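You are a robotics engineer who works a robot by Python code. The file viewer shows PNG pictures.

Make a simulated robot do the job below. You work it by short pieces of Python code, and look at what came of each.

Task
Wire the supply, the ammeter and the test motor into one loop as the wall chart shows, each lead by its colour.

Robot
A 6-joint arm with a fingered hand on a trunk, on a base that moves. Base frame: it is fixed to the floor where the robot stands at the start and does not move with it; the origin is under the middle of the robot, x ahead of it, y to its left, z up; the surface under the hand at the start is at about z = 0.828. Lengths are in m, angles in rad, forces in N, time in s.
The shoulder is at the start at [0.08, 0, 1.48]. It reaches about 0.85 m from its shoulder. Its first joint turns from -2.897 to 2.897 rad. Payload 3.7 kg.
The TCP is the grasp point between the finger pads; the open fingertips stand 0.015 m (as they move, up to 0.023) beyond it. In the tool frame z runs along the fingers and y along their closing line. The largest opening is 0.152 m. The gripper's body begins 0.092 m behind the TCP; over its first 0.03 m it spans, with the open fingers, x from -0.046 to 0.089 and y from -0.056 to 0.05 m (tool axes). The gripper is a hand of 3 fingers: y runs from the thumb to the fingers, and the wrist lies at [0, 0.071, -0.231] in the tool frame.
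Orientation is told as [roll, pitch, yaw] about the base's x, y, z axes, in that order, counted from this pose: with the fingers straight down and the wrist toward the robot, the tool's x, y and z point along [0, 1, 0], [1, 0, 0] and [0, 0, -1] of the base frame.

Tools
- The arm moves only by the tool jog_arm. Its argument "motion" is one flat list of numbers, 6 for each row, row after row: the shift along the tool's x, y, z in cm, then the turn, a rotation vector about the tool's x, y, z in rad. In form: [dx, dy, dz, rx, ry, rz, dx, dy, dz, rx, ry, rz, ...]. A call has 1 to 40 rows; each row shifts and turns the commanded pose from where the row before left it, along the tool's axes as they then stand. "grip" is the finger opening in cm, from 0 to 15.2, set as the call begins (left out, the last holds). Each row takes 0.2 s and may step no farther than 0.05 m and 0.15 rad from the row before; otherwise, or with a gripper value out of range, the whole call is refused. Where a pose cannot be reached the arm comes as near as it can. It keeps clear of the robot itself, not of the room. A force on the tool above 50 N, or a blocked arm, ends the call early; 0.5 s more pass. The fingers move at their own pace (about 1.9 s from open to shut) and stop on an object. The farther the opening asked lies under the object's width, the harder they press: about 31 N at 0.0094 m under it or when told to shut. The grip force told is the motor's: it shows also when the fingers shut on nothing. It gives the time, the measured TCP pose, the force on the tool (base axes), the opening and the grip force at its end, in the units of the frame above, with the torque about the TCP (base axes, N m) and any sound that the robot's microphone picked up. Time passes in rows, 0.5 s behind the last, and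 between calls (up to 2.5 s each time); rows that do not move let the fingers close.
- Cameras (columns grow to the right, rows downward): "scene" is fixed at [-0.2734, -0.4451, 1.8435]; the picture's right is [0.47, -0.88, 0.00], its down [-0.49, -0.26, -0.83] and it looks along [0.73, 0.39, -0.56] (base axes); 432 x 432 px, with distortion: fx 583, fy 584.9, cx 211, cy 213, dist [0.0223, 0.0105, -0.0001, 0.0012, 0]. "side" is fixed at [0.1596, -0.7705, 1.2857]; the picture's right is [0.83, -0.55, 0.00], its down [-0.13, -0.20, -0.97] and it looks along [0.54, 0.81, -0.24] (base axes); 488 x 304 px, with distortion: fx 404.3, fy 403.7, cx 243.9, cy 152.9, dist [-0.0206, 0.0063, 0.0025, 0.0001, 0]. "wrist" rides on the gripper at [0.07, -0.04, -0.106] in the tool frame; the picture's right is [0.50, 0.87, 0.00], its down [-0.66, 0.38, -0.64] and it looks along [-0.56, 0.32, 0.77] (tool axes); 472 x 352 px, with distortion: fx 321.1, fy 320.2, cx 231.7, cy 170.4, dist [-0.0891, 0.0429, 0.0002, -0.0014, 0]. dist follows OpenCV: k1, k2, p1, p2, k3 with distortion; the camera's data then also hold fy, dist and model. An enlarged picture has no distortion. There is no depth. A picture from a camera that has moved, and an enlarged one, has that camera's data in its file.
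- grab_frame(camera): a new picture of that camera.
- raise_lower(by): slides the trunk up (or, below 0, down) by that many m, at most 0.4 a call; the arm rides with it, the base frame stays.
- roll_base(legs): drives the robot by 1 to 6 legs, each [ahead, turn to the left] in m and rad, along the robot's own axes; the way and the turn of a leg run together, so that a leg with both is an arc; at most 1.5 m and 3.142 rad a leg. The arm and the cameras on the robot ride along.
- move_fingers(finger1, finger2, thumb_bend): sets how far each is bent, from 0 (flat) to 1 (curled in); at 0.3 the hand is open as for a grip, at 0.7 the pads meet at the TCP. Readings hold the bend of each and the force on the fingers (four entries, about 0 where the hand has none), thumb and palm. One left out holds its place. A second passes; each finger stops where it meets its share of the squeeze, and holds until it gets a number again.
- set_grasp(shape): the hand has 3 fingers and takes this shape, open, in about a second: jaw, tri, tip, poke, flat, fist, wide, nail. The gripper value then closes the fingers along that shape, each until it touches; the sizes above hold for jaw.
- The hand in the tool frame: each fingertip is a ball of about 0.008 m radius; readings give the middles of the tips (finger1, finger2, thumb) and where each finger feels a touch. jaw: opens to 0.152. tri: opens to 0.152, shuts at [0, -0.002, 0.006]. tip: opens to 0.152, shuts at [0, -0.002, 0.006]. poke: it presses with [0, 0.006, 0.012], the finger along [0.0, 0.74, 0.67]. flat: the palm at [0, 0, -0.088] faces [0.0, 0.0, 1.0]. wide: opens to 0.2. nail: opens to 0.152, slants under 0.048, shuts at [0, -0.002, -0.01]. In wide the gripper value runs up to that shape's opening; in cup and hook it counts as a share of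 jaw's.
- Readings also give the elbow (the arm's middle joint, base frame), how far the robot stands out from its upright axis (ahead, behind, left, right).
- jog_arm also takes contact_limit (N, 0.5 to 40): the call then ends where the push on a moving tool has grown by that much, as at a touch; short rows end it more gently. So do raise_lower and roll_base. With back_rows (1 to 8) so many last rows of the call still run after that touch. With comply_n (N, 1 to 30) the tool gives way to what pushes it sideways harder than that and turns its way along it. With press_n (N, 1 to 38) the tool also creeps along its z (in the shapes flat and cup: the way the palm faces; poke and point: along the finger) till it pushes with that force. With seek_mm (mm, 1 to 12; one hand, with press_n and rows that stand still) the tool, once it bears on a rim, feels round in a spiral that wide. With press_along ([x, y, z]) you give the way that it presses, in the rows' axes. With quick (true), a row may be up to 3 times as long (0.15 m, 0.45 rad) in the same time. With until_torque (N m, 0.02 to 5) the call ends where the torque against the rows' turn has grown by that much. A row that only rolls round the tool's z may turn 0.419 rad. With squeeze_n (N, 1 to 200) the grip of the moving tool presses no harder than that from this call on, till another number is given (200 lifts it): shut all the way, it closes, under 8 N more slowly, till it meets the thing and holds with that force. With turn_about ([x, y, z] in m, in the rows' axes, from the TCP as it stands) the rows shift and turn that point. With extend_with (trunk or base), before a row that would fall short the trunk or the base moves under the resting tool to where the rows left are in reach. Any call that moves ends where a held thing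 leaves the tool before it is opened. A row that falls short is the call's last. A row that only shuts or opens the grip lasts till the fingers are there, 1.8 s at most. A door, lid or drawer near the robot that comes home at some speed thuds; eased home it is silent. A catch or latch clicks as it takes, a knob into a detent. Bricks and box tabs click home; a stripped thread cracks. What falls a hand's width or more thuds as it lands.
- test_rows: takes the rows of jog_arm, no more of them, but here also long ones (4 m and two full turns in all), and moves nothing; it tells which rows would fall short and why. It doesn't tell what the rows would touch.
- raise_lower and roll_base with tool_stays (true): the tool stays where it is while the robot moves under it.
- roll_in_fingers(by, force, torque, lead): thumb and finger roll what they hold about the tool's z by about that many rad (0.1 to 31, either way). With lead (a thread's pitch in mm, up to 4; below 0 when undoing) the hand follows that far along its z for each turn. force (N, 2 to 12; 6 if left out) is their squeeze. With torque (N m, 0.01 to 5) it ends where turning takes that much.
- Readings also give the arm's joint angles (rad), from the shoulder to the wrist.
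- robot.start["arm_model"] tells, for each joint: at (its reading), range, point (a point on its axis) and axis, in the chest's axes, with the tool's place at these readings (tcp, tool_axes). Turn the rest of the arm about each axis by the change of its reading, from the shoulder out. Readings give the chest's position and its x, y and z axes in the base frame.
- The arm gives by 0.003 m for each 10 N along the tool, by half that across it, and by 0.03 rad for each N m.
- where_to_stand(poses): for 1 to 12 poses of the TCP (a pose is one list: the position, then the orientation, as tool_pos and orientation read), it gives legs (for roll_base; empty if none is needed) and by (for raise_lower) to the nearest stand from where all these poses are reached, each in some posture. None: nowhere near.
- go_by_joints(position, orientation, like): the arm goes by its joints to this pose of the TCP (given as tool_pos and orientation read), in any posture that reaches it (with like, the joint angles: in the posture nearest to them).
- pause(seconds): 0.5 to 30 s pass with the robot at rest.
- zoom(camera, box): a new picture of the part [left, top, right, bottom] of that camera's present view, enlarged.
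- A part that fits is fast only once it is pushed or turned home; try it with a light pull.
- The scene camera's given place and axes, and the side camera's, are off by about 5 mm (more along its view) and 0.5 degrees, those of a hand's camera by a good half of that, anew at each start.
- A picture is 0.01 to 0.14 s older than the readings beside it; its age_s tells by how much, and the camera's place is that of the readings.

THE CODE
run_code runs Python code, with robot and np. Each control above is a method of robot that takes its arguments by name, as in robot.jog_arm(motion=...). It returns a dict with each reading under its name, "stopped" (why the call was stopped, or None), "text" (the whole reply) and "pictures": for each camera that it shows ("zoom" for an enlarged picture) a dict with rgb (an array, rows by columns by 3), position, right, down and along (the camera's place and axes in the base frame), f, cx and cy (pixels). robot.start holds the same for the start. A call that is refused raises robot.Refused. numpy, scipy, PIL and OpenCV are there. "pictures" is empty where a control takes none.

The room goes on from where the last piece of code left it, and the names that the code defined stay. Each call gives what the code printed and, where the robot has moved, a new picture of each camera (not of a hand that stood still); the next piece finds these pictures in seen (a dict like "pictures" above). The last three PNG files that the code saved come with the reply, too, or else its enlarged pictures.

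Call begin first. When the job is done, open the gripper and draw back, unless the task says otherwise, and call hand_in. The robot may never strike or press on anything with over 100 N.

Request:
begin()

```text
The code runs in /workdir/runs/start0.
clock: 0.0
tool_pos: [0.5313, -0.2775, 1.1177]
orientation: [0.0, -0.003, 0.001]
contact_force: [-0.1, -0.1, 1.1]
wrist_torque: [-0.02, -0.03, 0.01]
grip_width: 0.1521
gripper_force: 0.1
shape: jaw
bend: [0.3, 0.3, 0.3]
finger forces: [0.1, 0.1, 0.1, 0.0, 0.0, 0.0]
fingertips: [[0.0729, 0.0418, 0.0058], [-0.073, 0.0424, 0.0055], [0.0003, -0.0831, 0.0068]]
joint angles: [0.489, 1.318, 0.0, 0.08, -0.34, -2.011, -0.536]
elbow: [0.3789, -0.1593, 1.4251]
trunk travel left (down, up): [-0.84, 0.0]
robot x, y, heading: [-0.0019, 0.0013, -0.002]
stands out: [0.663, 0.268, 0.304, 0.363]
chest position: [0.001, -0.0004, 1.4793]
chest axes: [[1.0, 0.0, 0.0], [0.0, 1.0, 0.0001], [0.0, -0.0001, 1.0]]
at 0 s; pictures: scene, wrist, side
```

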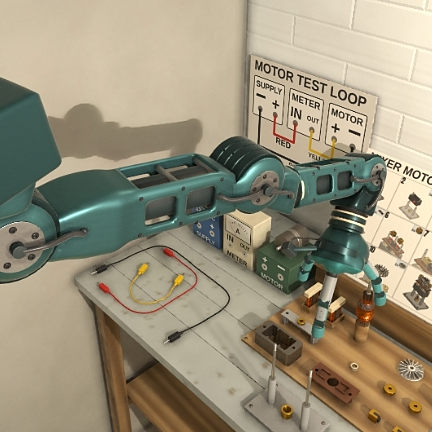

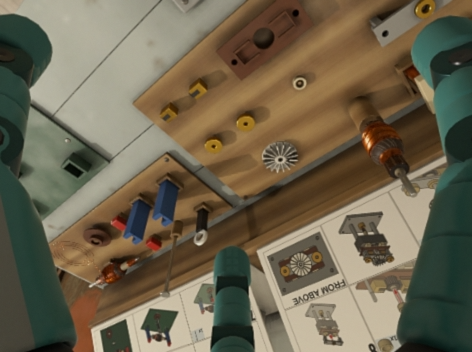

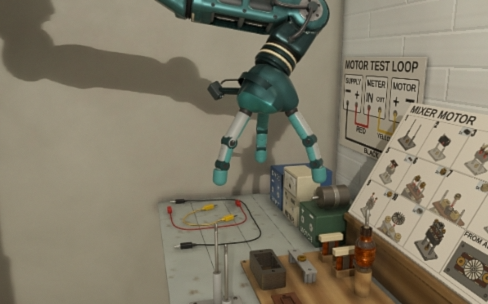

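```python
from PIL import Image
import cv2
print(robot.start.keys())
print(robot.start['arm_model'])
def save(p,name):
    Image.fromarray(p['rgb']).save(name)
z=robot.zoom(camera='scene',box=[240,45,390,195]); save(z['pictures']['zoom'],'a.png')
print({k:v for k,v in z['pictures']['zoom'].items() if k!='rgb'}, z['pictures']['zoom']['rgb'].shape)
z=robot.zoom(camera='scene',box=[180,180,330,330]); save(z['pictures']['zoom'],'b.png')
z=robot.zoom(camera='scene',box=[80,220,240,380]); save(z['pictures']['zoom'],'c.png')
```

```text
dict_keys(['stopped', 'text', 'clock', 'tool_pos', 'orientation', 'contact_force', 'wrist_torque', 'grip_width', 'gripper_force', 'shape', 'bend', 'finger forces', 'fingertips', 'joint angles', 'elbow', 'trunk travel left (down, up)', 'robot x, y, heading', 'stands out', 'chest position', 'chest axes', 'pictures', 'arm_model'])
{'at': [0.48887, 1.31737, 0.0, 0.07941, -0.34016, -2.0101, -0.53651], 'range': [[-2.86234, 2.86234], [-1.15192, 2.16421], [0.0, 0.0], [0.03491, 2.56563], [-2.86234, 2.86234], [-2.00713, 0.95993], [-3.00197, 3.00197]], 'point': [[0.0799, 0.0002, 0.0983], [0.0799, 0.0002, 0.0001], [0.1674, -0.0464, -0.0256], [0.3794, -0.1591, -0.0515], [0.4469, -0.195, -0.1006], [0.6016, -0.2773, -0.1313], [0.5567, -0.2774, -0.185]], 'axis': [[0.0, -0.0001, -1.0], [-0.4696, -0.8829, 0.0001], [0.0, 0.0, 0.0], [-0.4696, -0.8829, 0.0001], [0.8696, -0.4625, -0.173], [-0.3917, -0.8594, 0.3287], [-0.6419, -0.0007, -0.7668]], 'slides': [False, False, False, False, False, False, False], 'tcp': [0.5312, -0.2775, -0.362], 'tool_axes': [[-0.0003, 1.0, -0.0007], [1.0, 0.0003, 0.0011], [0.0011, -0.0007, -1.0]]}
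{'position': array([-0.2734, -0.4451,  1.8435]), 'right': array([ 0.4708, -0.8823,  0.    ]), 'down': array([-0.4909, -0.2619, -0.8309]), 'along': array([ 0.7331,  0.3912, -0.5564]), 'f': 1684.3, 'cx': -83.6, 'cy': 483.1, 'age_s': 0.083} (432, 432, 3)
at 0 s; pictures: a.png, b.png, c.png
```

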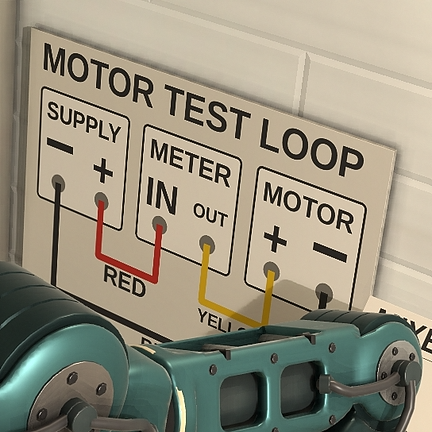

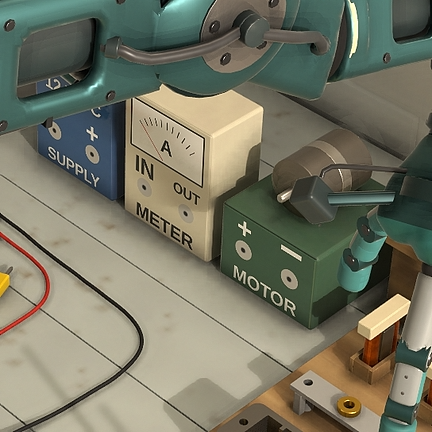

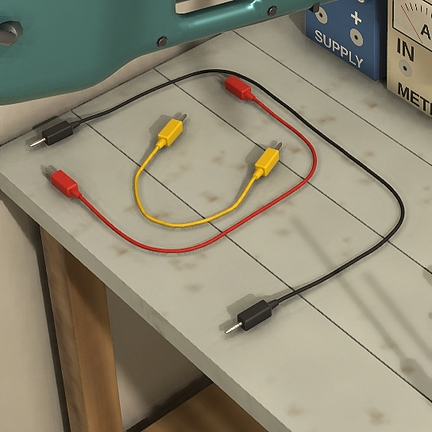

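```python
Z={}
def zoom(cam,box,name=None):
    z=robot.zoom(camera=cam,box=box)['pictures']['zoom']
    if name: 
        save(z,name+'.png'); Z[name]=z
    return z
zoom('side',[150,175,280,265],'s1')
zoom('side',[255,150,365,260],'s2')
zoom('side',[330,45,440,175],'s3')
for k,v in robot.start['pictures'].items(): print(k,{a:b for a,b in v.items() if a!='rgb'})
print(Z['s1']['rgb'].shape,Z['s2']['rgb'].shape)
```

```text
scene {'position': array([-0.2734, -0.4451,  1.8435]), 'right': array([ 0.4708, -0.8823,  0.    ]), 'down': array([-0.4909, -0.2619, -0.8309]), 'along': array([ 0.7331,  0.3912, -0.5564]), 'f': 583.0, 'cx': 211.0, 'cy': 213.0, 'fy': 584.9, 'dist': array([ 0.0223,  0.0105, -0.0001,  0.0012,  0.    ]), 'model': 'radial', 'age_s': 0.083}
wrist {'position': array([ 0.4915, -0.2071,  1.2246]), 'right': array([0.866 , 0.5   , 0.0018]), 'down': array([ 0.3814, -0.6628,  0.6445]), 'along': array([ 0.3235, -0.5574, -0.7646]), 'f': 321.1, 'cx': 231.7, 'cy': 170.4, 'fy': 320.2, 'dist': array([-0.0891,  0.0429,  0.0002, -0.0014,  0.    ]), 'model': 'radial', 'age_s': 0.037}
side {'position': array([ 0.1596, -0.7705,  1.2857]), 'right': array([ 0.834 , -0.5517,  0.    ]), 'down': array([-0.1298, -0.1963, -0.9719]), 'along': array([ 0.5362,  0.8106, -0.2354]), 'f': 404.3, 'cx': 243.9, 'cy': 152.9, 'fy': 403.7, 'dist': array([-0.0206,  0.0063,  0.0025,  0.0001,  0.    ]), 'model': 'radial', 'age_s': 0.095}
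(308, 488, 3) (308, 488, 3)
at 0 s; pictures: s1.png, s2.png, s3.png
```

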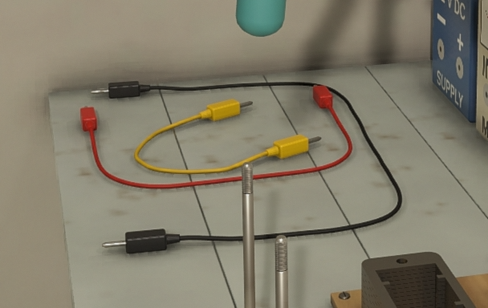

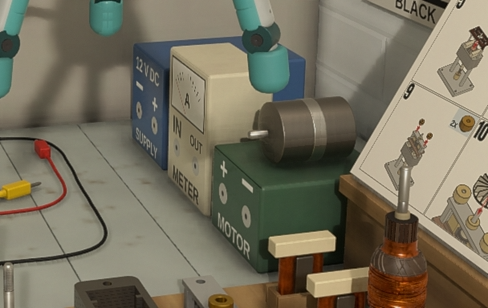

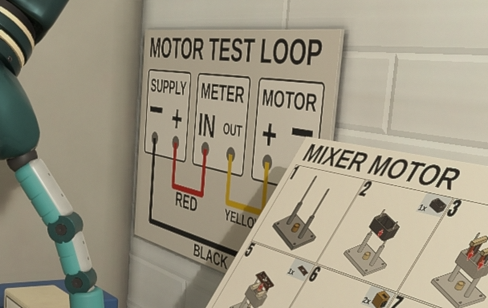

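```python
from scipy.spatial.transform import Rotation as Rot
np.set_printoptions(precision=4,suppress=True,linewidth=160)
def ray(p,u,v):
    f=p['f']; fy=p.get('fy',f)
    if 'dist' in p:
        K=np.array([[f,0,p['cx']],[0,fy,p['cy']],[0,0,1]])
        x,y=cv2.undistortPoints(np.array([[[u,v]]],float),K,np.array(p['dist'],float))[0,0]
    else:
        x,y=(u-p['cx'])/f,(v-p['cy'])/fy
    d=x*np.array(p['right'])+y*np.array(p['down'])+np.array(p['along'])
    return np.array(p['position']),d/np.linalg.norm(d)
def onz(p,u,v,z):
    o,d=ray(p,u,v); return o+d*(z-o[2])/d[2]
def onplane(p,u,v,p0,n):
    o,d=ray(p,u,v); return o+d*np.dot(np.array(p0)-o,n)/np.dot(d,n)
def tri(*obs):
    A=np.zeros((3,3));b=np.zeros(3);rs=[]
    for p,u,v in obs:
        o,d=ray(p,u,v); M=np.eye(3)-np.outer(d,d); A+=M; b+=M@o; rs.append((o,M))
    X=np.linalg.solve(A,b)
    return X,np.array([np.linalg.norm(M@(X-o)) for o,M in rs])
def proj(p,X):
    d=np.array(X)-p['position']; x=d@p['right']/(d@p['along']); y=d@p['down']/(d@p['along'])
    if 'dist' in p:
        k1,k2,p1,p2,k3=p['dist']; r2=x*x+y*y; c=1+k1*r2+k2*r2*r2+k3*r2**3
        x,y=x*c+2*p1*x*y+p2*(r2+2*x*x), y*c+p1*(r2+2*y*y)+2*p2*x*y
    return np.array([p['cx']+p['f']*x,p['cy']+p.get('fy',p['f'])*y])
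zoom('scene',[180,180,330,330],'b'); zoom('scene',[80,220,240,380],'c')
b,c,s1,s2=Z['b'],Z['c'],Z['s1'],Z['s2']
for n,o in dict(sm=[(b,55,131),(s2,139,111)],sp=[(b,92,154),(s2,154,124)],mi=[(b,146,187),(s2,177,152)],mo=[(b,186,213),(s2,195,168)],Mp=[(b,243,250),(s2,223,194)],Mm=[(b,289,279),(s2,246,216)],
   blk1=[(c,58,131),(s1,124,89)],blk2=[(c,255,314),(s1,146,240)],red1=[(c,64,183),(s1,89,118)],red2=[(c,238,87),(s1,322,96)],y1=[(c,171,130),(s1,224,110)],y2=[(c,267,161),(s1,291,146)],
   blk1t=[(c,30,147),(s1,92,92)],blk2t=[(c,226,333),(s1,103,244)],y1t=[(c,186,115),(s1,252,103)],y2t=[(c,281,143),(s1,321,138)],
   motFR=[(b,309,329),(s2,266,273)],motTR=[(b,316,262),(s2,266,190)],motTL=[(b,222,204),(s2,211,146)],metTR=[(b,211,135),(s2,207,76)]).items():
    print(n,*tri(*o))
```

```text
sm [0.9561 0.2535 0.8485] [0.0043 0.0043]
sp [0.9356 0.1992 0.8514] [0.0036 0.0036]
mi [0.9154 0.1298 0.8453] [0.0061 0.0061]
mo [0.8945 0.076  0.8482] [0.005 0.005]
Mp [0.8691 0.0047 0.8493] [0.0039 0.0039]
Mm [ 0.849  -0.0498  0.851 ] [0.0037 0.0037]
blk1 [0.691  0.4165 0.8124] [0.0052 0.0052]
blk2 [0.5644 0.1035 0.8151] [0.0045 0.0045]
red1 [0.6301 0.3627 0.8122] [0.0041 0.0041]
red2 [0.8425 0.2929 0.8119] [0.0046 0.0046]
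y1 [0.7478 0.3158 0.8111] [0.0055 0.0055]
y2 [0.7526 0.2034 0.812 ] [0.0045 0.0045]
blk1t [0.6611 0.4285 0.8104] [0.0035 0.0035]
blk2t [0.5339 0.1144 0.815 ] [0.0037 0.0037]
y1t [0.7778 0.3165 0.8107] [0.0044 0.0044]
y2t [0.7855 0.2062 0.8108] [0.0041 0.0041]
motFR [ 0.8532 -0.073   0.7997] [0.0014 0.0014]
motTR [ 0.8461 -0.0756  0.8852] [0.0017 0.0017]
motTL [0.8745 0.0306 0.8902] [0.004 0.004]
metTR [0.8825 0.0487 0.9572] [0.0043 0.0043]
at 0 s; pictures: b.png, c.png
```

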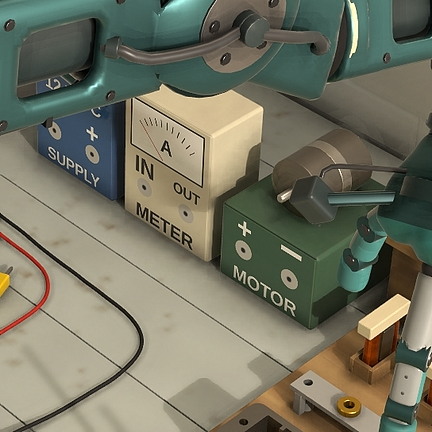

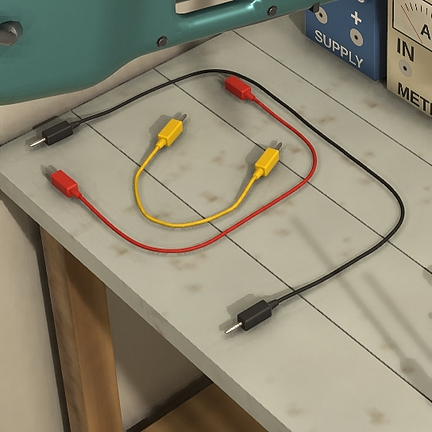

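```python
sc=robot.start['pictures']['scene']; sd=robot.start['pictures']['side']
th=np.radians(-19.5); U=np.array([np.cos(th),np.sin(th),0]); V=np.array([-np.sin(th),np.cos(th),0]); W=np.array([0,0,1.])
def B(p): return np.array([p@U,p@V,p[2]])
for n,(u,v) in dict(FL=(76,283),front=(237,431),L2=(150,240)).items(): print(n,B(onz(sc,u,v,0.805)))
for n,(u,v) in dict(FL=(159,202),front=(178,303),L2=(268,193)).items(): print(n,B(onz(sd,u,v,0.805)))
print('corner',*[B(x) if i==0 else x for i,x in enumerate(tri((sc,247,55),(sd,342,56)))])
for shape in ['jaw','tip','nail','tri']:
    r=robot.set_grasp(shape=shape)
    print(shape,r['grip_width'],r['fingertips'])
    for g in [4.8,3.0,2.0,1.2,0.0]:
        r=robot.jog_arm(motion=[0]*6,grip=g)
        print('  ',g,r['grip_width'],r['bend'],r['fingertips'],r['gripper_force'])
        if g==2.0: zoom('side',[200,60,350,200],'h_'+shape)
print(r['text'])
```

```text
FL [0.4368 0.6302 0.805 ]
front [0.4356 0.0066 0.805 ]
L2 [0.7043 0.6505 0.805 ]
FL [0.4404 0.6406 0.805 ]
front [0.4522 0.0499 0.805 ]
L2 [0.8234 0.6392 0.805 ]
corner [1.0847 0.6407 1.2835] [0.0012 0.0012]
jaw 0.1521 [[0.0729, 0.0418, 0.0058], [-0.073, 0.0424, 0.0055], [0.0003, -0.0831, 0.0068]]
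   4.8 0.0451 [0.6, 0.6, 0.58] [[0.0251, 0.0142, 0.0048], [-0.0245, 0.0135, 0.0048], [0.0002, -0.0308, 0.0056]] 0.2
   3.0 0.0288 [0.63, 0.63, 0.62] [[0.0188, 0.0101, 0.006], [-0.0187, 0.0109, 0.0061], [0.0002, -0.0219, 0.0069]] 0.0
   2.0 0.0186 [0.68, 0.68, 0.65] [[0.0104, 0.0073, 0.0039], [-0.0108, 0.0073, 0.0039], [0.0, -0.0165, 0.0057]] 0.0
   1.2 0.0132 [0.68, 0.68, 0.66] [[0.0112, 0.0058, 0.0042], [-0.0115, 0.0063, 0.0046], [0.0001, -0.0137, 0.005]] 0.1
   0.0 0.0 [0.7, 0.7, 0.7] [[0.0055, 0.0032, 0.0065], [-0.0059, 0.0031, 0.0059], [-0.0001, -0.006, 0.0067]] 31.1
tip 0.1424 [[0.0675, 0.0386, 0.0079], [-0.0682, 0.0391, 0.0085], [-0.0003, -0.0789, 0.0086]]
   4.8 0.0449 [0.62, 0.62, 0.58] [[0.0224, 0.0132, 0.0046], [-0.0213, 0.0137, 0.0041], [0.0007, -0.0293, 0.0051]] 0.1
   3.0 0.031 [0.63, 0.63, 0.62] [[0.0184, 0.0105, 0.0051], [-0.0196, 0.0112, 0.0046], [0.0, -0.0229, 0.0059]] 0.1
   2.0 0.0189 [0.66, 0.66, 0.65] [[0.0135, 0.0079, 0.0067], [-0.0136, 0.008, 0.0058], [0.0, -0.0183, 0.0058]] 0.1
   1.2 0.0113 [0.7, 0.7, 0.67] [[0.0067, 0.0057, 0.0044], [-0.0084, 0.0046, 0.0044], [0.0005, -0.0104, 0.0041]] 0.1
   0.0 0.0 [0.7, 0.7, 0.7] [[0.0072, 0.005, 0.0067], [-0.0073, 0.004, 0.0062], [0.0002, -0.0076, 0.0062]] 30.4
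nail 0.1397 [[0.0691, 0.0392, 0.0083], [-0.0682, 0.0392, 0.0082], [0.0, -0.0778, 0.0086]]
   4.8 0.0486 [0.62, 0.62, 0.48] [[0.0279, 0.0159, -0.0098], [-0.0282, 0.0156, -0.0103], [0.0004, -0.0323, -0.0082]] 0.2
   3.0 0.0285 [0.7, 0.7, 0.54] [[0.0173, 0.0101, -0.0108], [-0.0167, 0.0098, -0.0109], [0.0004, -0.0226, -0.0113]] 0.0
   2.0 0.0192 [0.73, 0.73, 0.57] [[0.0134, 0.0065, -0.0119], [-0.0127, 0.0079, -0.0115], [-0.0002, -0.0166, -0.0111]] 0.0
   1.2 0.0106 [0.75, 0.74, 0.59] [[0.0095, 0.0047, -0.0116], [-0.0083, 0.0048, -0.0122], [-0.0004, -0.0131, -0.0104]] 0.1
   0.0 0.0 [0.75, 0.75, 0.9] [[0.0081, 0.0045, -0.0095], [-0.0065, 0.0034, -0.0091], [-0.0005, -0.0067, -0.0098]] 31.1
tri 0.1443 [[0.0659, 0.0381, 0.0082], [-0.0655, 0.0381, 0.0096], [-0.0005, -0.0771, 0.0089]]
   4.8 0.0466 [0.59, 0.59, 0.57] [[0.0259, 0.0146, 0.0055], [-0.0259, 0.0148, 0.0062], [-0.0001, -0.0307, 0.0063]] 0.1
   3.0 0.0303 [0.63, 0.63, 0.62] [[0.0189, 0.0104, 0.0056], [-0.019, 0.0109, 0.006], [-0.0002, -0.0225, 0.0063]] 0.1
   2.0 0.0182 [0.66, 0.66, 0.65] [[0.0149, 0.0078, 0.006], [-0.0155, 0.0075, 0.0063], [0.0001, -0.0168, 0.0062]] 0.1
   1.2 0.0109 [0.69, 0.69, 0.67] [[0.0096, 0.0068, 0.0053], [-0.01, 0.0064, 0.005], [0.0005, -0.0136, 0.0057]] 0.1
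   0.0 0.0 [0.71, 0.71, 0.7] [[0.0061, 0.0038, 0.0056], [-0.0058, 0.0038, 0.0065], [-0.0002, -0.0063, 0.006]] 30.6
clock: 30.9
tool_pos: [0.5313, -0.2775, 1.1177]
orientation: [0.0, -0.003, 0.001]
contact_force: [0.1, -0.1, 1.0]
mean force: [-0.36, 0.07, 0.16]
wrist_torque: [0.02, 0.02, -0.01]
grip_width: 0.0
gripper_force: 30.6
shape: tri
bend: [0.71, 0.71, 0.7]
finger forces: [0.1, 0.1, 0.0, 0.1, 0.0, 0.0]
fingertips: [[0.0061, 0.0038, 0.0056], [-0.0058, 0.0038, 0.0065], [-0.0002, -0.0063, 0.006]]
joint angles: [0.489, 1.318, 0.0, 0.08, -0.34, -2.011, -0.536]
elbow: [0.3789, -0.1593, 1.4251]
joints allow a turn about the tool's z of: [0.0, 0.0]
trunk travel left (down, up): [-0.84, 0.0]
robot x, y, heading: [-0.0019, 0.0013, -0.002]
stands out: [0.663, 0.268, 0.304, 0.331]
chest position: [0.001, -0.0004, 1.4793]
chest axes: [[1.0, 0.0, -0.0001], [0.0, 1.0, 0.0001], [0.0001, -0.0001, 1.0]]
at 31 s; pictures: scene, wrist, side, h_tip.png, h_nail.png, h_tri.png
```

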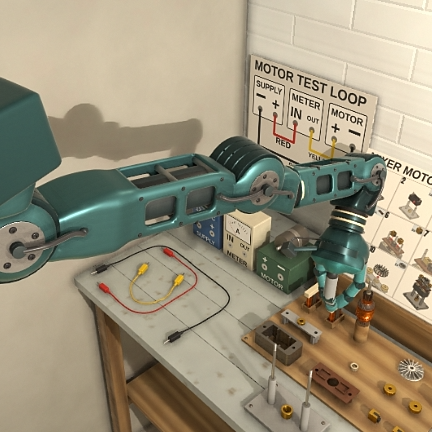

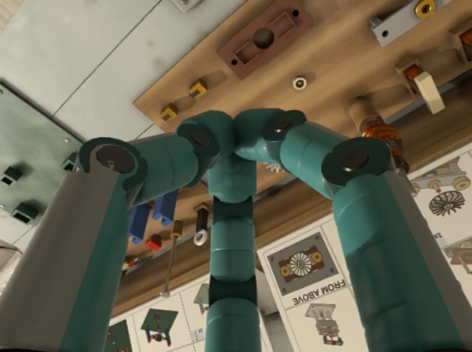

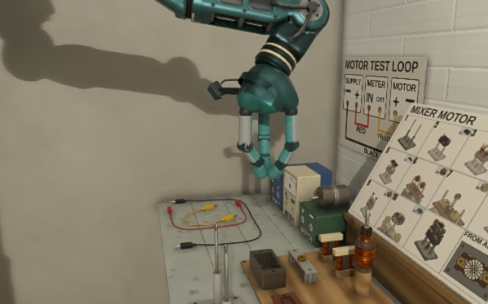

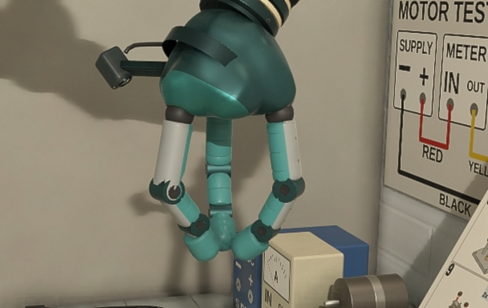

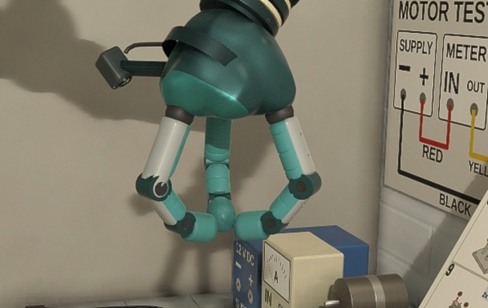

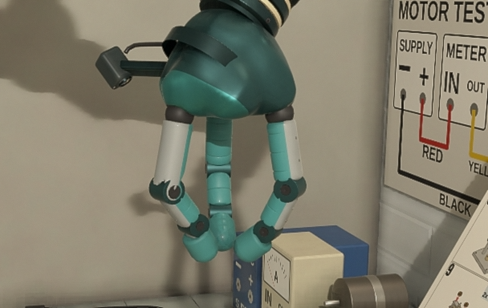

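```python
AM=robot.start['arm_model']
q0=np.array(AM['at']); RNG=np.array(AM['range']); PT=np.array(AM['point']); AX=np.array(AM['axis'])
R0t=np.array(AM['tool_axes']).T; tcp0=np.array(AM['tcp'])
RD=np.array([[0,1,0],[1,0,0],[0,0,-1.]]).T
def R_of(o): return Rot.from_euler('xyz',o).as_matrix()@RD
def o_of(R): return Rot.from_matrix(R@RD.T).as_euler('xyz')
def fk(q,full=False):
    R=np.eye(3);t=np.zeros(3);pts=[];axs=[]
    for i in range(7):
        p=R@PT[i]+t; a=R@AX[i]; pts.append(p);axs.append(a)
        if i==2: continue
        Ri=Rot.from_rotvec(a/np.linalg.norm(a)*(q[i]-q0[i])).as_matrix()
        R=Ri@R; t=Ri@(t-p)+p
    if full: return R@tcp0+t,R@R0t,np.array(pts),np.array(axs)
    return R@tcp0+t,R@R0t
JI=[0,1,3,4,5,6]
def ik(p,R,qi,it=60):
    q=np.array(qi,float)
    for k in range(it):
        pp,RR,pts,axs=fk(q,True)
        e=np.r_[p-pp,0.3*Rot.from_matrix(R@RR.T).as_rotvec()]
        if np.linalg.norm(e)<2e-4: return q,True
        J=np.array([np.r_[np.cross(axs[i],pp-pts[i]),0.3*axs[i]] for i in JI]).T
        dq=J.T@np.linalg.solve(J@J.T+1e-4*np.eye(6),e)
        m=np.abs(dq).max()
        if m>0.4: dq*=0.4/m
        q[JI]+=dq; q=np.clip(q,RNG[:,0],RNG[:,1])
    return q,False
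def margin(q): return min(np.min((q-RNG[:,0])[JI]),np.min((RNG[:,1]-q)[JI]))
rs=np.random.RandomState(0)
def ik_all(p,R,n=14):
    S=[]
    for k in range(n):
        qi=RNG[:,0]+rs.rand(7)*(RNG[:,1]-RNG[:,0]); qi[0]=-np.arctan2(p[1],p[0]-0.08); qi[1]=1.2; qi[3]=1.0
        q,ok=ik(p,R,qi)
        if ok and not any(np.abs(q-s).max()<0.05 for s in S): S.append(q)
    return S
print(fk(np.array([0,np.pi/2,0,0.05,0,0,0]),True))
# wall corner as a vertical line
def hline(p,u,v):
    o,d=ray(p,u,v); return o[:2],d[:2]/np.linalg.norm(d[:2])
zoom('scene',[200,0,300,100],'w1'); zoom('side',[300,0,400,100],'w2'); zoom('scene',[0,230,200,430],'w3')
```

```text
(array([0.9014, 0.0002, 0.1184]), array([[-0.0001, -0.6804,  0.7329],
       [ 1.    ,  0.    ,  0.0001],
       [-0.0001,  0.7329,  0.6804]]), array([[0.0799, 0.0002, 0.0983],
       [0.0799, 0.0002, 0.0001],
       [0.1823, 0.0002, 0.0001],
       [0.4212, 0.0002, 0.0352],
       [0.5067, 0.0002, 0.0043],
       [0.6843, 0.0002, 0.0133],
       [0.7543, 0.0002, 0.0168]]), array([[ 0.    , -0.0001, -1.    ],
       [ 0.    , -1.    ,  0.0001],
       [ 0.    ,  0.    ,  0.    ],
       [ 0.    , -1.    ,  0.0001],
       [ 0.9988,  0.0001,  0.0501],
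       [ 0.0001, -1.    ,  0.0001],
       [ 0.9987,  0.0001,  0.0502]]))
at 31 s; pictures: w1.png, w2.png, w3.png
```

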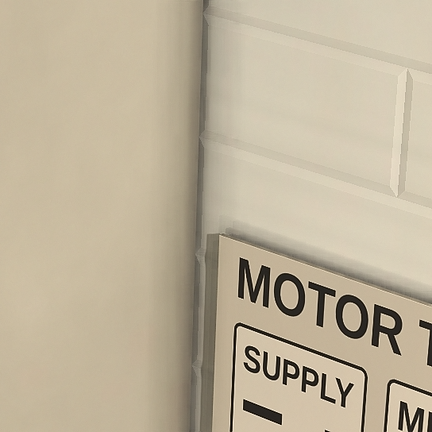

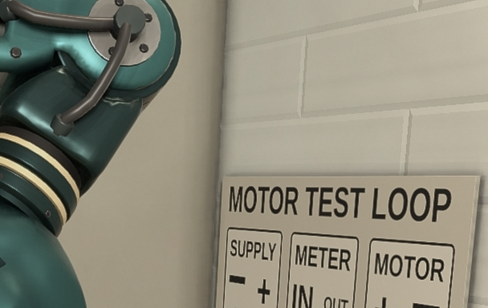

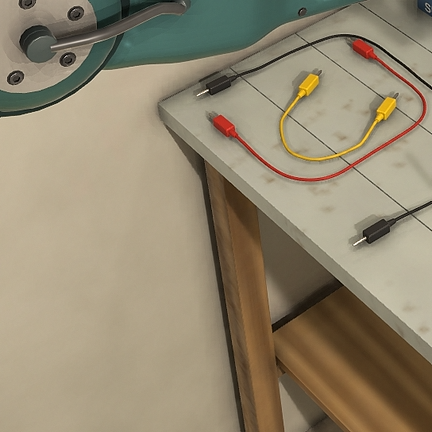

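```python
o1,d1=hline(Z['w1'],202,130); o2,d2=hline(Z['w2'],222,100)
t=np.linalg.solve(np.c_[d1,-d2],o2-o1); P=np.r_[o1+d1*t[0],1]; print('wall corner',B(P))
def Wd(u,v,z): return u*U+v*V+z*W
def Rz(a): return Rot.from_rotvec([0,0,a]).as_matrix()
def Rgrasp(yaw,tilt,phi):
    # yaw: pin heading (base), tilt: fingers lean toward pin direction, phi: roll about tool z (0: tool y forward)
    return Rz(yaw)@Rot.from_rotvec([0,-tilt,0]).as_matrix()@RD@Rz(phi)
def tochest(p,R,base,zc):
    Rb=Rz(base[2]); return Rb.T@(p-np.array([base[0],base[1],zc])),Rb.T@R
for zc in [1.2,1.35]:
  base=np.r_[Wd(0.08,0.25,0)[:2],th]
  for tilt in [0,30,45]:
    for phi in [0,60,120,180,240,300]:
        out=[]
        for pos in [Wd(0.79,0.557,0.85),Wd(0.79,0.236,0.85),Wd(0.6,0.45,0.815)]:
            S=ik_all(*tochest(pos,Rgrasp(th,np.radians(tilt),np.radians(phi)),base,zc),n=8)
            out.append([round(margin(s),2) for s in S])
        print(zc,tilt,phi,out)
```

```text
wall corner [1.0901 0.6511 1.    ]
1.2 0 0 [[], [], []]
1.2 0 60 [[], [], []]
1.2 0 120 [[], [], [np.float64(0.37)]]
1.2 0 180 [[], [], [np.float64(0.25)]]
1.2 0 240 [[], [], [np.float64(0.03)]]
1.2 0 300 [[], [], []]
1.2 30 0 [[], [np.float64(0.03)], []]
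1.2 30 60 [[], [np.float64(0.2)], [np.float64(0.15)]]
1.2 30 120 [[np.float64(0.7)], [np.float64(0.74)], [np.float64(0.53)]]
1.2 30 180 [[np.float64(0.18), np.float64(0.77)], [], [np.float64(0.47)]]
1.2 30 240 [[], [np.float64(0.77)], [np.float64(0.28)]]
1.2 30 300 [[], [np.float64(0.22)], []]
1.2 45 0 [[], [np.float64(0.08)], []]
1.2 45 60 [[np.float64(0.78)], [np.float64(0.32)], [np.float64(0.38)]]
1.2 45 120 [[np.float64(0.77)], [np.float64(0.94)], []]
1.2 45 180 [[np.float64(0.3), np.float64(0.92)], [], [np.float64(0.64), np.float64(0.11)]]
1.2 45 240 [[], [np.float64(0.98)], [np.float64(0.43)]]
1.2 45 300 [[], [np.float64(0.34)], []]
1.35 0 0 [[], [], []]
1.35 0 60 [[], [], [np.float64(0.35)]]
1.35 0 120 [[], [], [np.float64(0.65)]]
1.35 0 180 [[], [], [np.float64(0.42)]]
1.35 0 240 [[], [], [np.float64(0.42)]]
1.35 0 300 [[], [], []]
1.35 30 0 [[], [], [np.float64(0.16)]]
1.35 30 60 [[], [], [np.float64(0.61)]]
1.35 30 120 [[], [np.float64(0.07), np.float64(0.76)], [np.float64(0.82)]]
1.35 30 180 [[], [], [np.float64(1.0), np.float64(0.23)]]
1.35 30 240 [[], [np.float64(0.79)], [np.float64(0.56)]]
1.35 30 300 [[], [], [np.float64(0.15)]]
1.35 45 0 [[], [np.float64(0.64)], [np.float64(0.38)]]
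1.35 45 60 [[], [np.float64(0.72)], [np.float64(0.9)]]
1.35 45 120 [[], [np.float64(0.85), np.float64(0.18)], [np.float64(1.04), np.float64(0.17)]]
1.35 45 180 [[], [np.float64(0.01), np.float64(0.14)], [np.float64(0.24), np.float64(1.2)]]
1.35 45 240 [[], [np.float64(0.88), np.float64(0.23)], [np.float64(0.61)]]
1.35 45 300 [[], [np.float64(0.75)], [np.float64(0.3)]]
at 31 s; pictures: none, as the robot has not moved
```

```python
S={}
def upd(r):
    S['r']=r; S['p']=np.array(r['tool_pos']); S['R']=R_of(r['orientation']); S['q']=np.array(r['joint angles'])
    S['cp']=np.array(r['chest position']); S['cR']=np.array(r['chest axes']).T
    if r['stopped']: print('STOPPED:',r['stopped'])
    return r
upd(r)
def show(r=None):
    r=r or S['r']
    print('uvz',B(np.array(r['tool_pos'])),'o',r['orientation'],'F',r['contact_force'],'mean',r.get('mean force'),'grip',r['grip_width'],r['gripper_force'],'q',r['joint angles'])
def rows_to(p0,R0,p1,R1,step=0.03,rstep=0.1,n=None):
    rv=Rot.from_matrix(R0.T@R1).as_rotvec()
    n=n or max(1,int(np.ceil(max(np.linalg.norm(p1-p0)/step,np.linalg.norm(rv)/rstep))))
    rows=[];R=R0.copy()
    for i in range(n):
        rows.append(np.r_[100*R.T@(p1-p0)/n,rv/n]); R=R@Rot.from_rotvec(rv/n).as_matrix()
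    return rows
def chk(path,q=None,verbose=True):
    # path: list of (p,R); follows my own IK from the present joints
    q=S['q'].copy() if q is None else q; p0,R0=S['p'],S['R']; mm=9; wall=9
    for p1,R1 in path:
        rv=Rot.from_matrix(R0.T@R1).as_rotvec(); n=max(1,int(max(np.linalg.norm(p1-p0)/0.03,np.linalg.norm(rv)/0.1)))
        for i in range(1,n+1):
            p=p0+(p1-p0)*i/n; R=R0@Rot.from_rotvec(rv*i/n).as_matrix()
            q,ok=ik(S['cR'].T@(p-S['cp']),S['cR'].T@R,q)
            if not ok:
                if verbose: print('IK fails at',B(p),q)
                return False,q
            mm=min(mm,margin(q))
        p0,R0=p1,R1
    if verbose: print('ok margin',round(mm,2),'q',q.round(2))
    return True,q
def jog(rows,**kw):
    return upd(robot.jog_arm(motion=[float(x) for x in np.array(rows).ravel()],**kw))
def move(p,R=None,step=0.03,rstep=0.1,**kw):
    R=S['R'] if R is None else R
    rows=rows_to(S['p'],S['R'],np.array(p),R,step,rstep)
    for i in range(0,len(rows),40):
        r=jog(rows[i:i+40],**kw)
        if r['stopped']: break
    return r
rad=np.radians
p1=np.array([0.47,-0.22,1.20]); R1=Rgrasp(-0.45,rad(25),0)
print(chk([(p1,R1)]))
for ph in [120,180]:
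    R2=Rgrasp(-0.45,rad(25),rad(ph)); print(ph,ik_all(S['cR'].T@(p1-S['cp']),R2))
print(chk([(p1,R1),(p1,Rgrasp(-0.45,rad(25),rad(90))),(p1,Rgrasp(-0.45,rad(25),rad(150)))]))
print(robot.test_rows(motion=[float(x) for x in np.array(rows_to(S['p'],S['R'],p1,R1)).ravel()])['text'])
```

```text
IK fails at [ 0.5806 -0.0786  1.1314] [ 0.4701  1.2728  0.      0.4349 -2.7937 -1.8611  2.9354]
(False, array([ 0.4701,  1.2728,  0.    ,  0.4349, -2.7937, -1.8611,  2.9354]))
120 [array([ 0.7266,  0.4206,  0.    ,  2.2151,  0.8209, -1.85  ,  2.2431])]
180 []
IK fails at [ 0.5806 -0.0786  1.1314] [ 0.4701  1.2728  0.      0.4349 -2.7937 -1.8611  2.9354]
(False, array([ 0.4701,  1.2728,  0.    ,  0.4349, -2.7937, -1.8611,  2.9354]))
would fall short: row 1, 2, 3, 4, 5, 6, 7 (row 1: joint 3, 5 at its end (1 is at the shoulder); short by 0.016 m and 0.087 rad; no clear posture reaches the last pose from here; with extend_with the robot looks for a place from which the rows are in reach)
fingertips at the last pose, as now bent (base frame): [[0.478, -0.217, 1.196], [0.473, -0.228, 1.196], [0.467, -0.219, 1.192]]
at 31 s; pictures: scene, wrist, side
```

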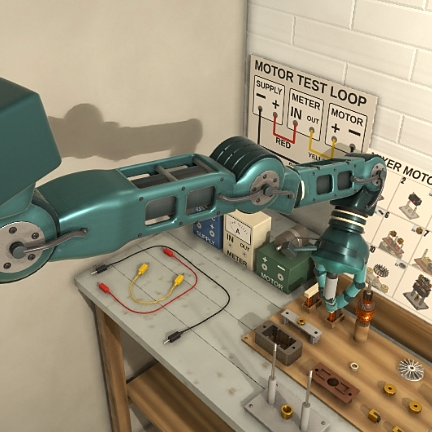

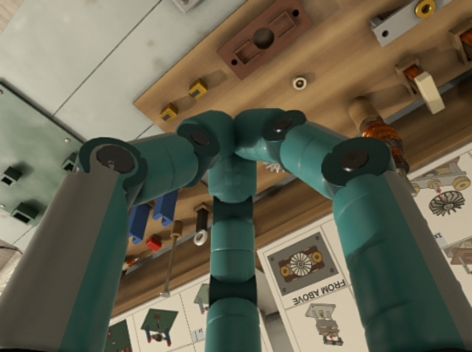

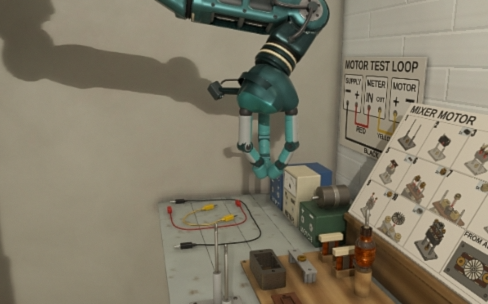

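```python
def fkw(q):
    p,R=fk(q); return S['cp']+S['cR']@p,S['cR']@R
def jpath(qs,step=0.03,rstep=0.11):
    q=S['q'].copy(); P=[fkw(q)]
    for qt in qs:
        qt=np.array(qt,float); N=200
        for i in range(1,N+1):
            p,R=fkw(q+(qt-q)*i/N)
            if np.linalg.norm(p-P[-1][0])>step or Rot.from_matrix(P[-1][1].T@R).magnitude()>rstep or i==N: P.append((p,R))
        q=qt
    rows=[np.r_[100*a[1].T@(b[0]-a[0]),Rot.from_matrix(a[1].T@b[1]).as_rotvec()] for a,b in zip(P[:-1],P[1:])]
    return rows,P
qa=[0.55,0.75,0,1.2,-0.1,-1.7,-0.3]; qb=[0.65,0.55,0,1.9,0,-1.5,2.3]
rows,P=jpath([qa,qb])
print(len(rows))
for p,R in P[::3]: print(B(p),R[:,2])
print(robot.test_rows(motion=[float(x) for x in np.array(rows[:40]).ravel()])['text'])
```

```text
34
[ 0.5946 -0.0844  1.1177] [ 0.0014 -0.001  -1.    ]
[ 0.6633 -0.0945  1.092 ] [ 0.3045 -0.1221 -0.9446]
[ 0.7073 -0.1024  1.0978] [ 0.5686 -0.2415 -0.7864]
[ 0.72   -0.1055  1.1234] [ 0.7285 -0.3232 -0.604 ]
[ 0.7212 -0.1405  1.1489] [ 0.682  -0.5247 -0.5094]
[ 0.7114 -0.1729  1.1718] [ 0.5773 -0.6898 -0.437 ]
[ 0.6926 -0.2001  1.1899] [ 0.4345 -0.8067 -0.4006]
[ 0.668  -0.2201  1.202 ] [ 0.2786 -0.8695 -0.4079]
[ 0.6412 -0.2314  1.2081] [ 0.1355 -0.8782 -0.4588]
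[ 0.6156 -0.2336  1.2093] [ 0.029  -0.8377 -0.5453]
[ 0.5943 -0.2271  1.2077] [-0.0231 -0.7573 -0.6527]
[ 0.579  -0.2128  1.2059] [-0.0109 -0.6484 -0.7612]
every row is in reach
fingertips at the last pose, as now bent (base frame): [[0.468, -0.395, 1.204], [0.469, -0.385, 1.197], [0.479, -0.39, 1.201]]
at 31 s; pictures: scene, wrist, side
```

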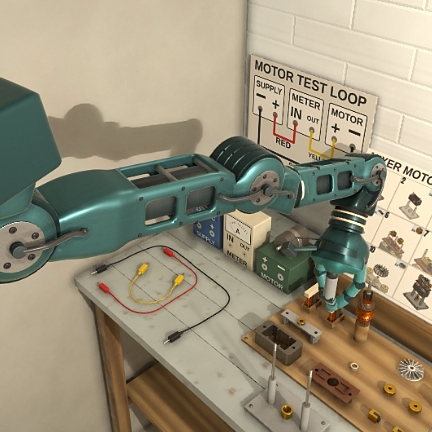

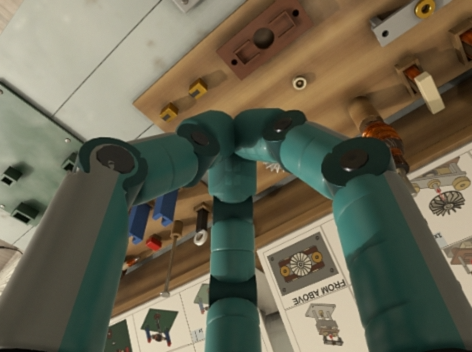

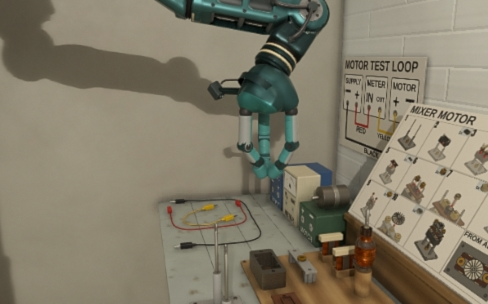

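```python
r=jog(rows,grip=12); show(); print(r['stands out'])
```

```text
uvz [ 0.5739 -0.2051  1.2051] o [0.652, 0.046, 3.097] F [0.6, -0.4, 0.7] mean None grip 0.1179 0.1 q [0.648, 0.55, 0.0, 1.901, -0.002, -1.497, 2.304]
[0.559, 0.268, 0.304, 0.448]
at 38 s; pictures: scene, wrist, side
```

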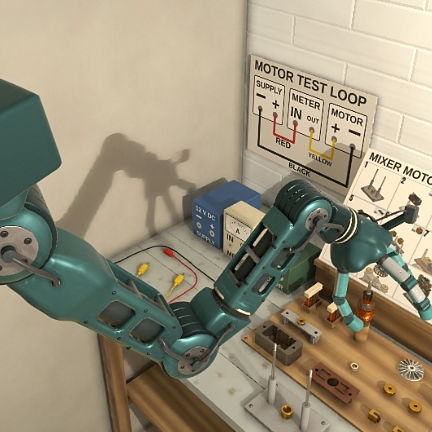

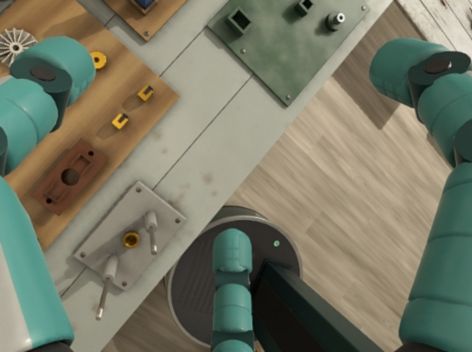

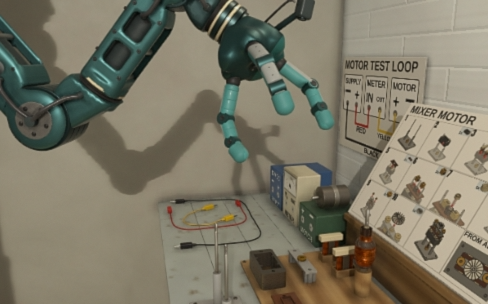

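```python
zoom('scene',[235,45,385,205],'chart')
r=upd(robot.roll_base(legs=[[0,0.846]],tool_stays=True)); show(); print(r['robot x, y, heading'],r['stands out'],r['elbow'])
```

```text
uvz [ 0.5758 -0.2048  1.2044] o [0.652, 0.038, 3.103] F [-0.2, -1.3, 0.0] mean None grip 0.1179 0.1 q [1.564, 0.686, 0.0, 1.618, 0.056, -1.356, 2.25]
[-0.001, 0.0002, 0.85] [0.268, 0.268, 0.304, 0.679] [0.2345, -0.0978, 1.2374]
at 46 s; pictures: scene, wrist, side, chart.png
```

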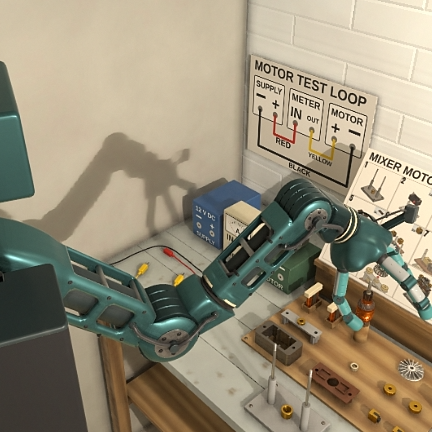

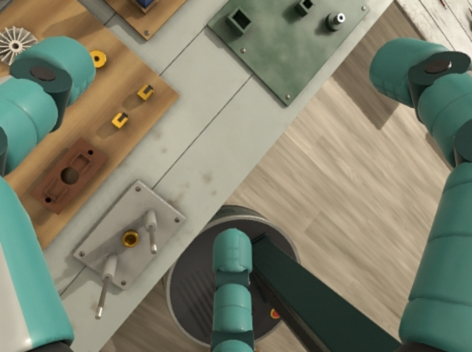

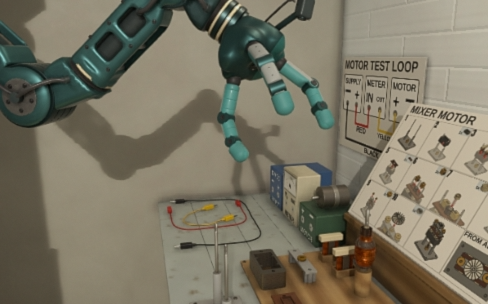

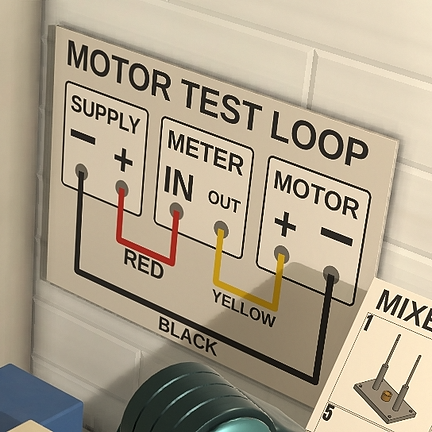

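```python
r=upd(robot.roll_base(legs=[[0.275,0]])); show(); print(r['robot x, y, heading'],r['stands out'],r['elbow'])
if not r['stopped']:
    r=upd(robot.roll_base(legs=[[0,-1.19]],tool_stays=True)); show(); print(r['robot x, y, heading'],r['stands out'],r['elbow'])
print(B(S['cp']))
```

```text
uvz [0.6778 0.0506 1.2048] o [0.653, 0.041, 3.102] F [-0.2, -0.1, 1.4] mean None grip 0.1179 0.1 q [1.562, 0.686, 0.0, 1.618, 0.056, -1.356, 2.25]
[0.1791, 0.2041, 0.847] [0.268, 0.268, 0.304, 0.679] [0.4177, 0.1047, 1.2369]
uvz [0.6795 0.0512 1.2047] o [0.652, 0.042, 3.108] F [0.0, 0.5, -0.5] mean None grip 0.1179 0.0 q [0.243, 0.524, 0.0, 1.953, -0.051, -1.529, 2.339]
[0.1812, 0.2054, -0.336] [0.653, 0.268, 0.304, 0.304] [0.4222, 0.0688, 1.2]
[0.1021 0.2547 1.4789]
at 58 s; pictures: scene, wrist, side
```

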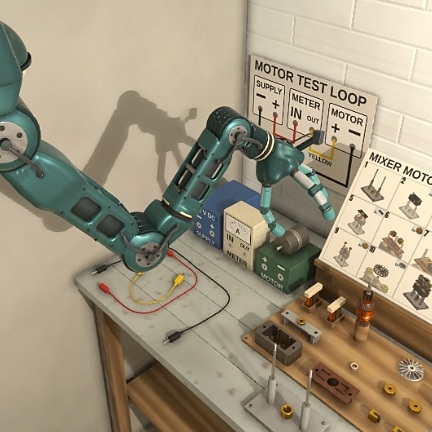

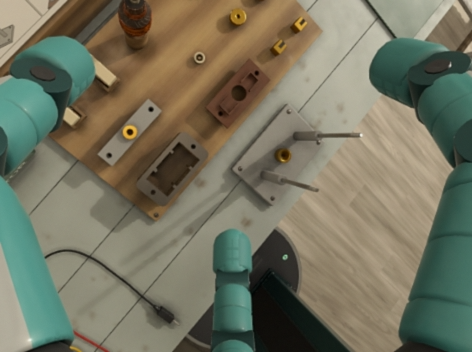

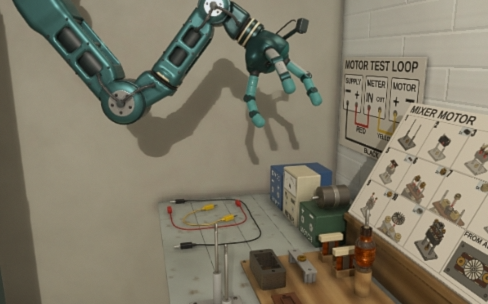

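```python
CAM=np.array([0.07,-0.04,-0.106]); VW=0.648
def clear(q,cp=None):
    cp=S['cp'] if cp is None else cp
    p,R,pts,ax=fk(q,True); p=cp+S['cR']@p; R=S['cR']@R; pts=cp+pts@S['cR'].T
    balls={'elbow':(pts[3],0.075),'fore':((pts[3]+pts[5])/2,0.06),'wrist':(pts[5],0.06),'flange':(pts[6],0.05),'palm':(p+R@[0,0,-0.12],0.058),'cam':(p+R@CAM*1.0+R@[0.004,-0.002,-0.008],0.022)}
    wall=min((VW-B(c)[1]-r,k) for k,(c,r) in balls.items()); top=min((c[2]-r-0.805,k) for k,(c,r) in balls.items())
    return wall,top
def chk(path,q=None,verbose=True,cp=None):
    cp=S['cp'] if cp is None else cp
    q=S['q'].copy() if q is None else q; p0,R0=fk(q); p0=cp+S['cR']@p0; R0=S['cR']@R0; mm=9; wall=(9,''); top=(9,''); s5=9
    for p1,R1 in path:
        rv=Rot.from_matrix(R0.T@R1).as_rotvec(); n=max(1,int(max(np.linalg.norm(p1-p0)/0.02,np.linalg.norm(rv)/0.07)))
        for i in range(1,n+1):
            p=p0+(p1-p0)*i/n; R=R0@Rot.from_rotvec(rv*i/n).as_matrix()
            q,ok=ik(S['cR'].T@(p-cp),S['cR'].T@R,q)
            if not ok:
                if verbose: print('IK fails at',B(p),q)
                return False,q
            mm=min(mm,margin(q)); w,t=clear(q,cp); wall=min(wall,w); top=min(top,t); s5=min(s5,abs(q[5]))
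        p0,R0=p1,R1
    if verbose: print('ok margin %.2f wall %.3f %s top %.3f %s sing %.2f'%(mm,*wall,*top,s5),'q',q.round(2))
    return (mm>0.03 and wall[0]>0.004 and top[0]>0.005),q
def go(path,**kw):
    ok,q=chk(path)
    if not ok: raise RuntimeError('path refused by my check')
    for p,R in path:
        r=move(p,R,**kw)
        if r['stopped']: break
    show(); return r
go([(Wd(0.62,0.40,1.10),Rgrasp(th,rad(35),rad(120)))])
r=upd(robot.raise_lower(by=-0.12)); show(); print(r['elbow'])
```

```text
ok margin 0.35 wall 0.190 palm top 0.261 elbow sing 1.15 q [-0.29  0.07  0.    2.14  0.37 -1.15  2.23]
uvz [0.6186 0.3998 1.0995] o [0.544, 0.286, -2.353] F [-0.5, 0.6, 0.7] mean None grip 0.1179 0.0 q [-0.297, 0.066, 0.0, 2.147, 0.361, -1.159, 2.231]
uvz [0.6179 0.3991 0.9799] o [0.544, 0.288, -2.355] F [-0.5, -0.5, -0.4] mean None grip 0.1179 0.0 q [-0.295, 0.066, 0.0, 2.149, 0.361, -1.161, 2.232]
[0.3133, 0.1767, 1.0218]
at 63 s; pictures: scene, wrist, side
```

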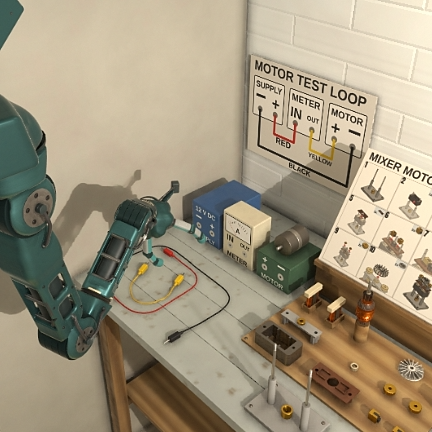

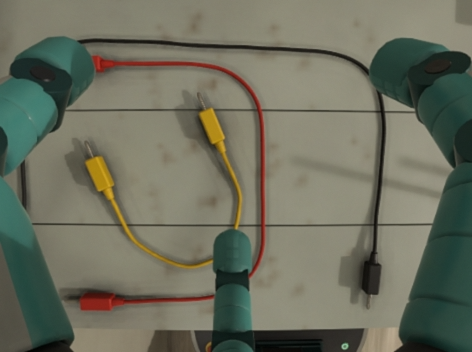

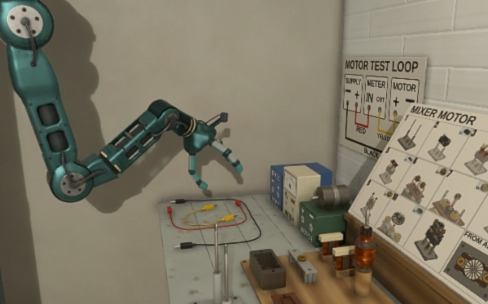

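```python
Z['v1']=seen['wrist']
zoom('wrist',[165,85,258,155],'y2a'); zoom('wrist',[55,135,148,205],'y1a'); zoom('wrist',[325,243,418,313],'k2a')
print({k:v for k,v in Z['y2a'].items() if k!='rgb'},Z['y2a']['rgb'].shape)
```

```text
{'position': array([0.7228, 0.1704, 1.1146]), 'right': array([-0.3344, -0.9424,  0.0047]), 'down': array([-0.9385,  0.3335,  0.0898]), 'along': array([-0.0862,  0.0256, -0.9959]), 'f': 1586.8, 'cx': 336.4, 'cy': 427.1, 'age_s': 0.021} (351, 472, 3)
at 63 s; pictures: y2a.png, y1a.png, k2a.png
```

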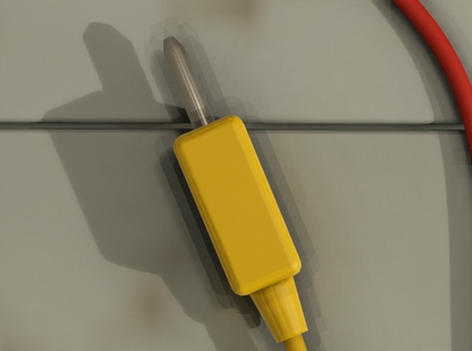

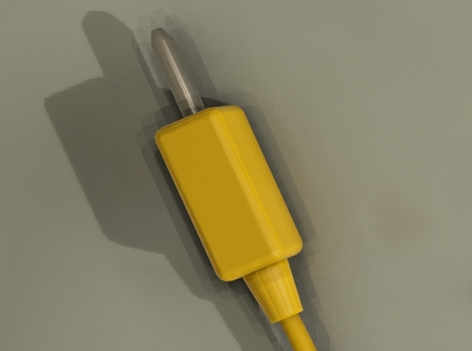

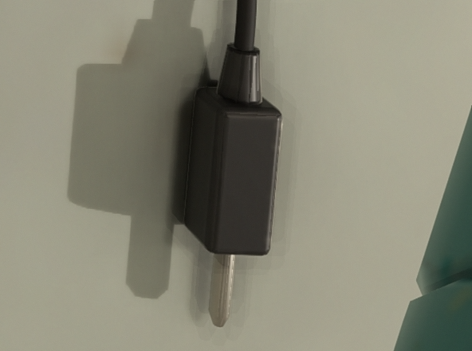

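```python
def zat(X,half=45,name=None,cam='wrist',ref=None):
    p=ref or robot.grab_frame(camera=cam)['pictures'][cam]
    u,v=proj(p,X); H,Wi=p['rgb'].shape[:2]; hh=half*H/Wi
    u=min(max(u,half),Wi-half); v=min(max(v,hh),H-hh)
    return zoom(cam,[int(round(u-half)),int(round(v-hh)),int(round(u+half)),int(round(v+hh))],name)
Y2=onz(Z['y2a'],237,205,0.81); Y1=onz(Z['y1a'],228,195,0.81); K2=onz(Z['k2a'],235,180,0.81)
print(B(Y2),B(Y1),B(K2))
go([(Wd(0.66,0.33,1.0),Rgrasp(th,rad(60),rad(120)))])
zat(Y2,40,'y2b'); zat(Y1,40,'y1b')
```

```text
[0.6395 0.4194 0.81  ] [0.5937 0.528  0.81  ] [0.4858 0.2586 0.81  ]
ok margin 0.41 wall 0.201 palm top 0.136 elbow sing 0.73 q [-0.05 -0.09  0.    2.05  0.88 -0.73  1.49]
uvz [0.6607 0.3296 0.9984] o [0.984, 0.45, -2.19] F [-0.5, -0.2, 0.1] mean None grip 0.1179 0.0 q [-0.052, -0.082, 0.0, 2.047, 0.88, -0.728, 1.489]
at 65 s; pictures: scene, wrist, side, y2b.png, y1b.png
```

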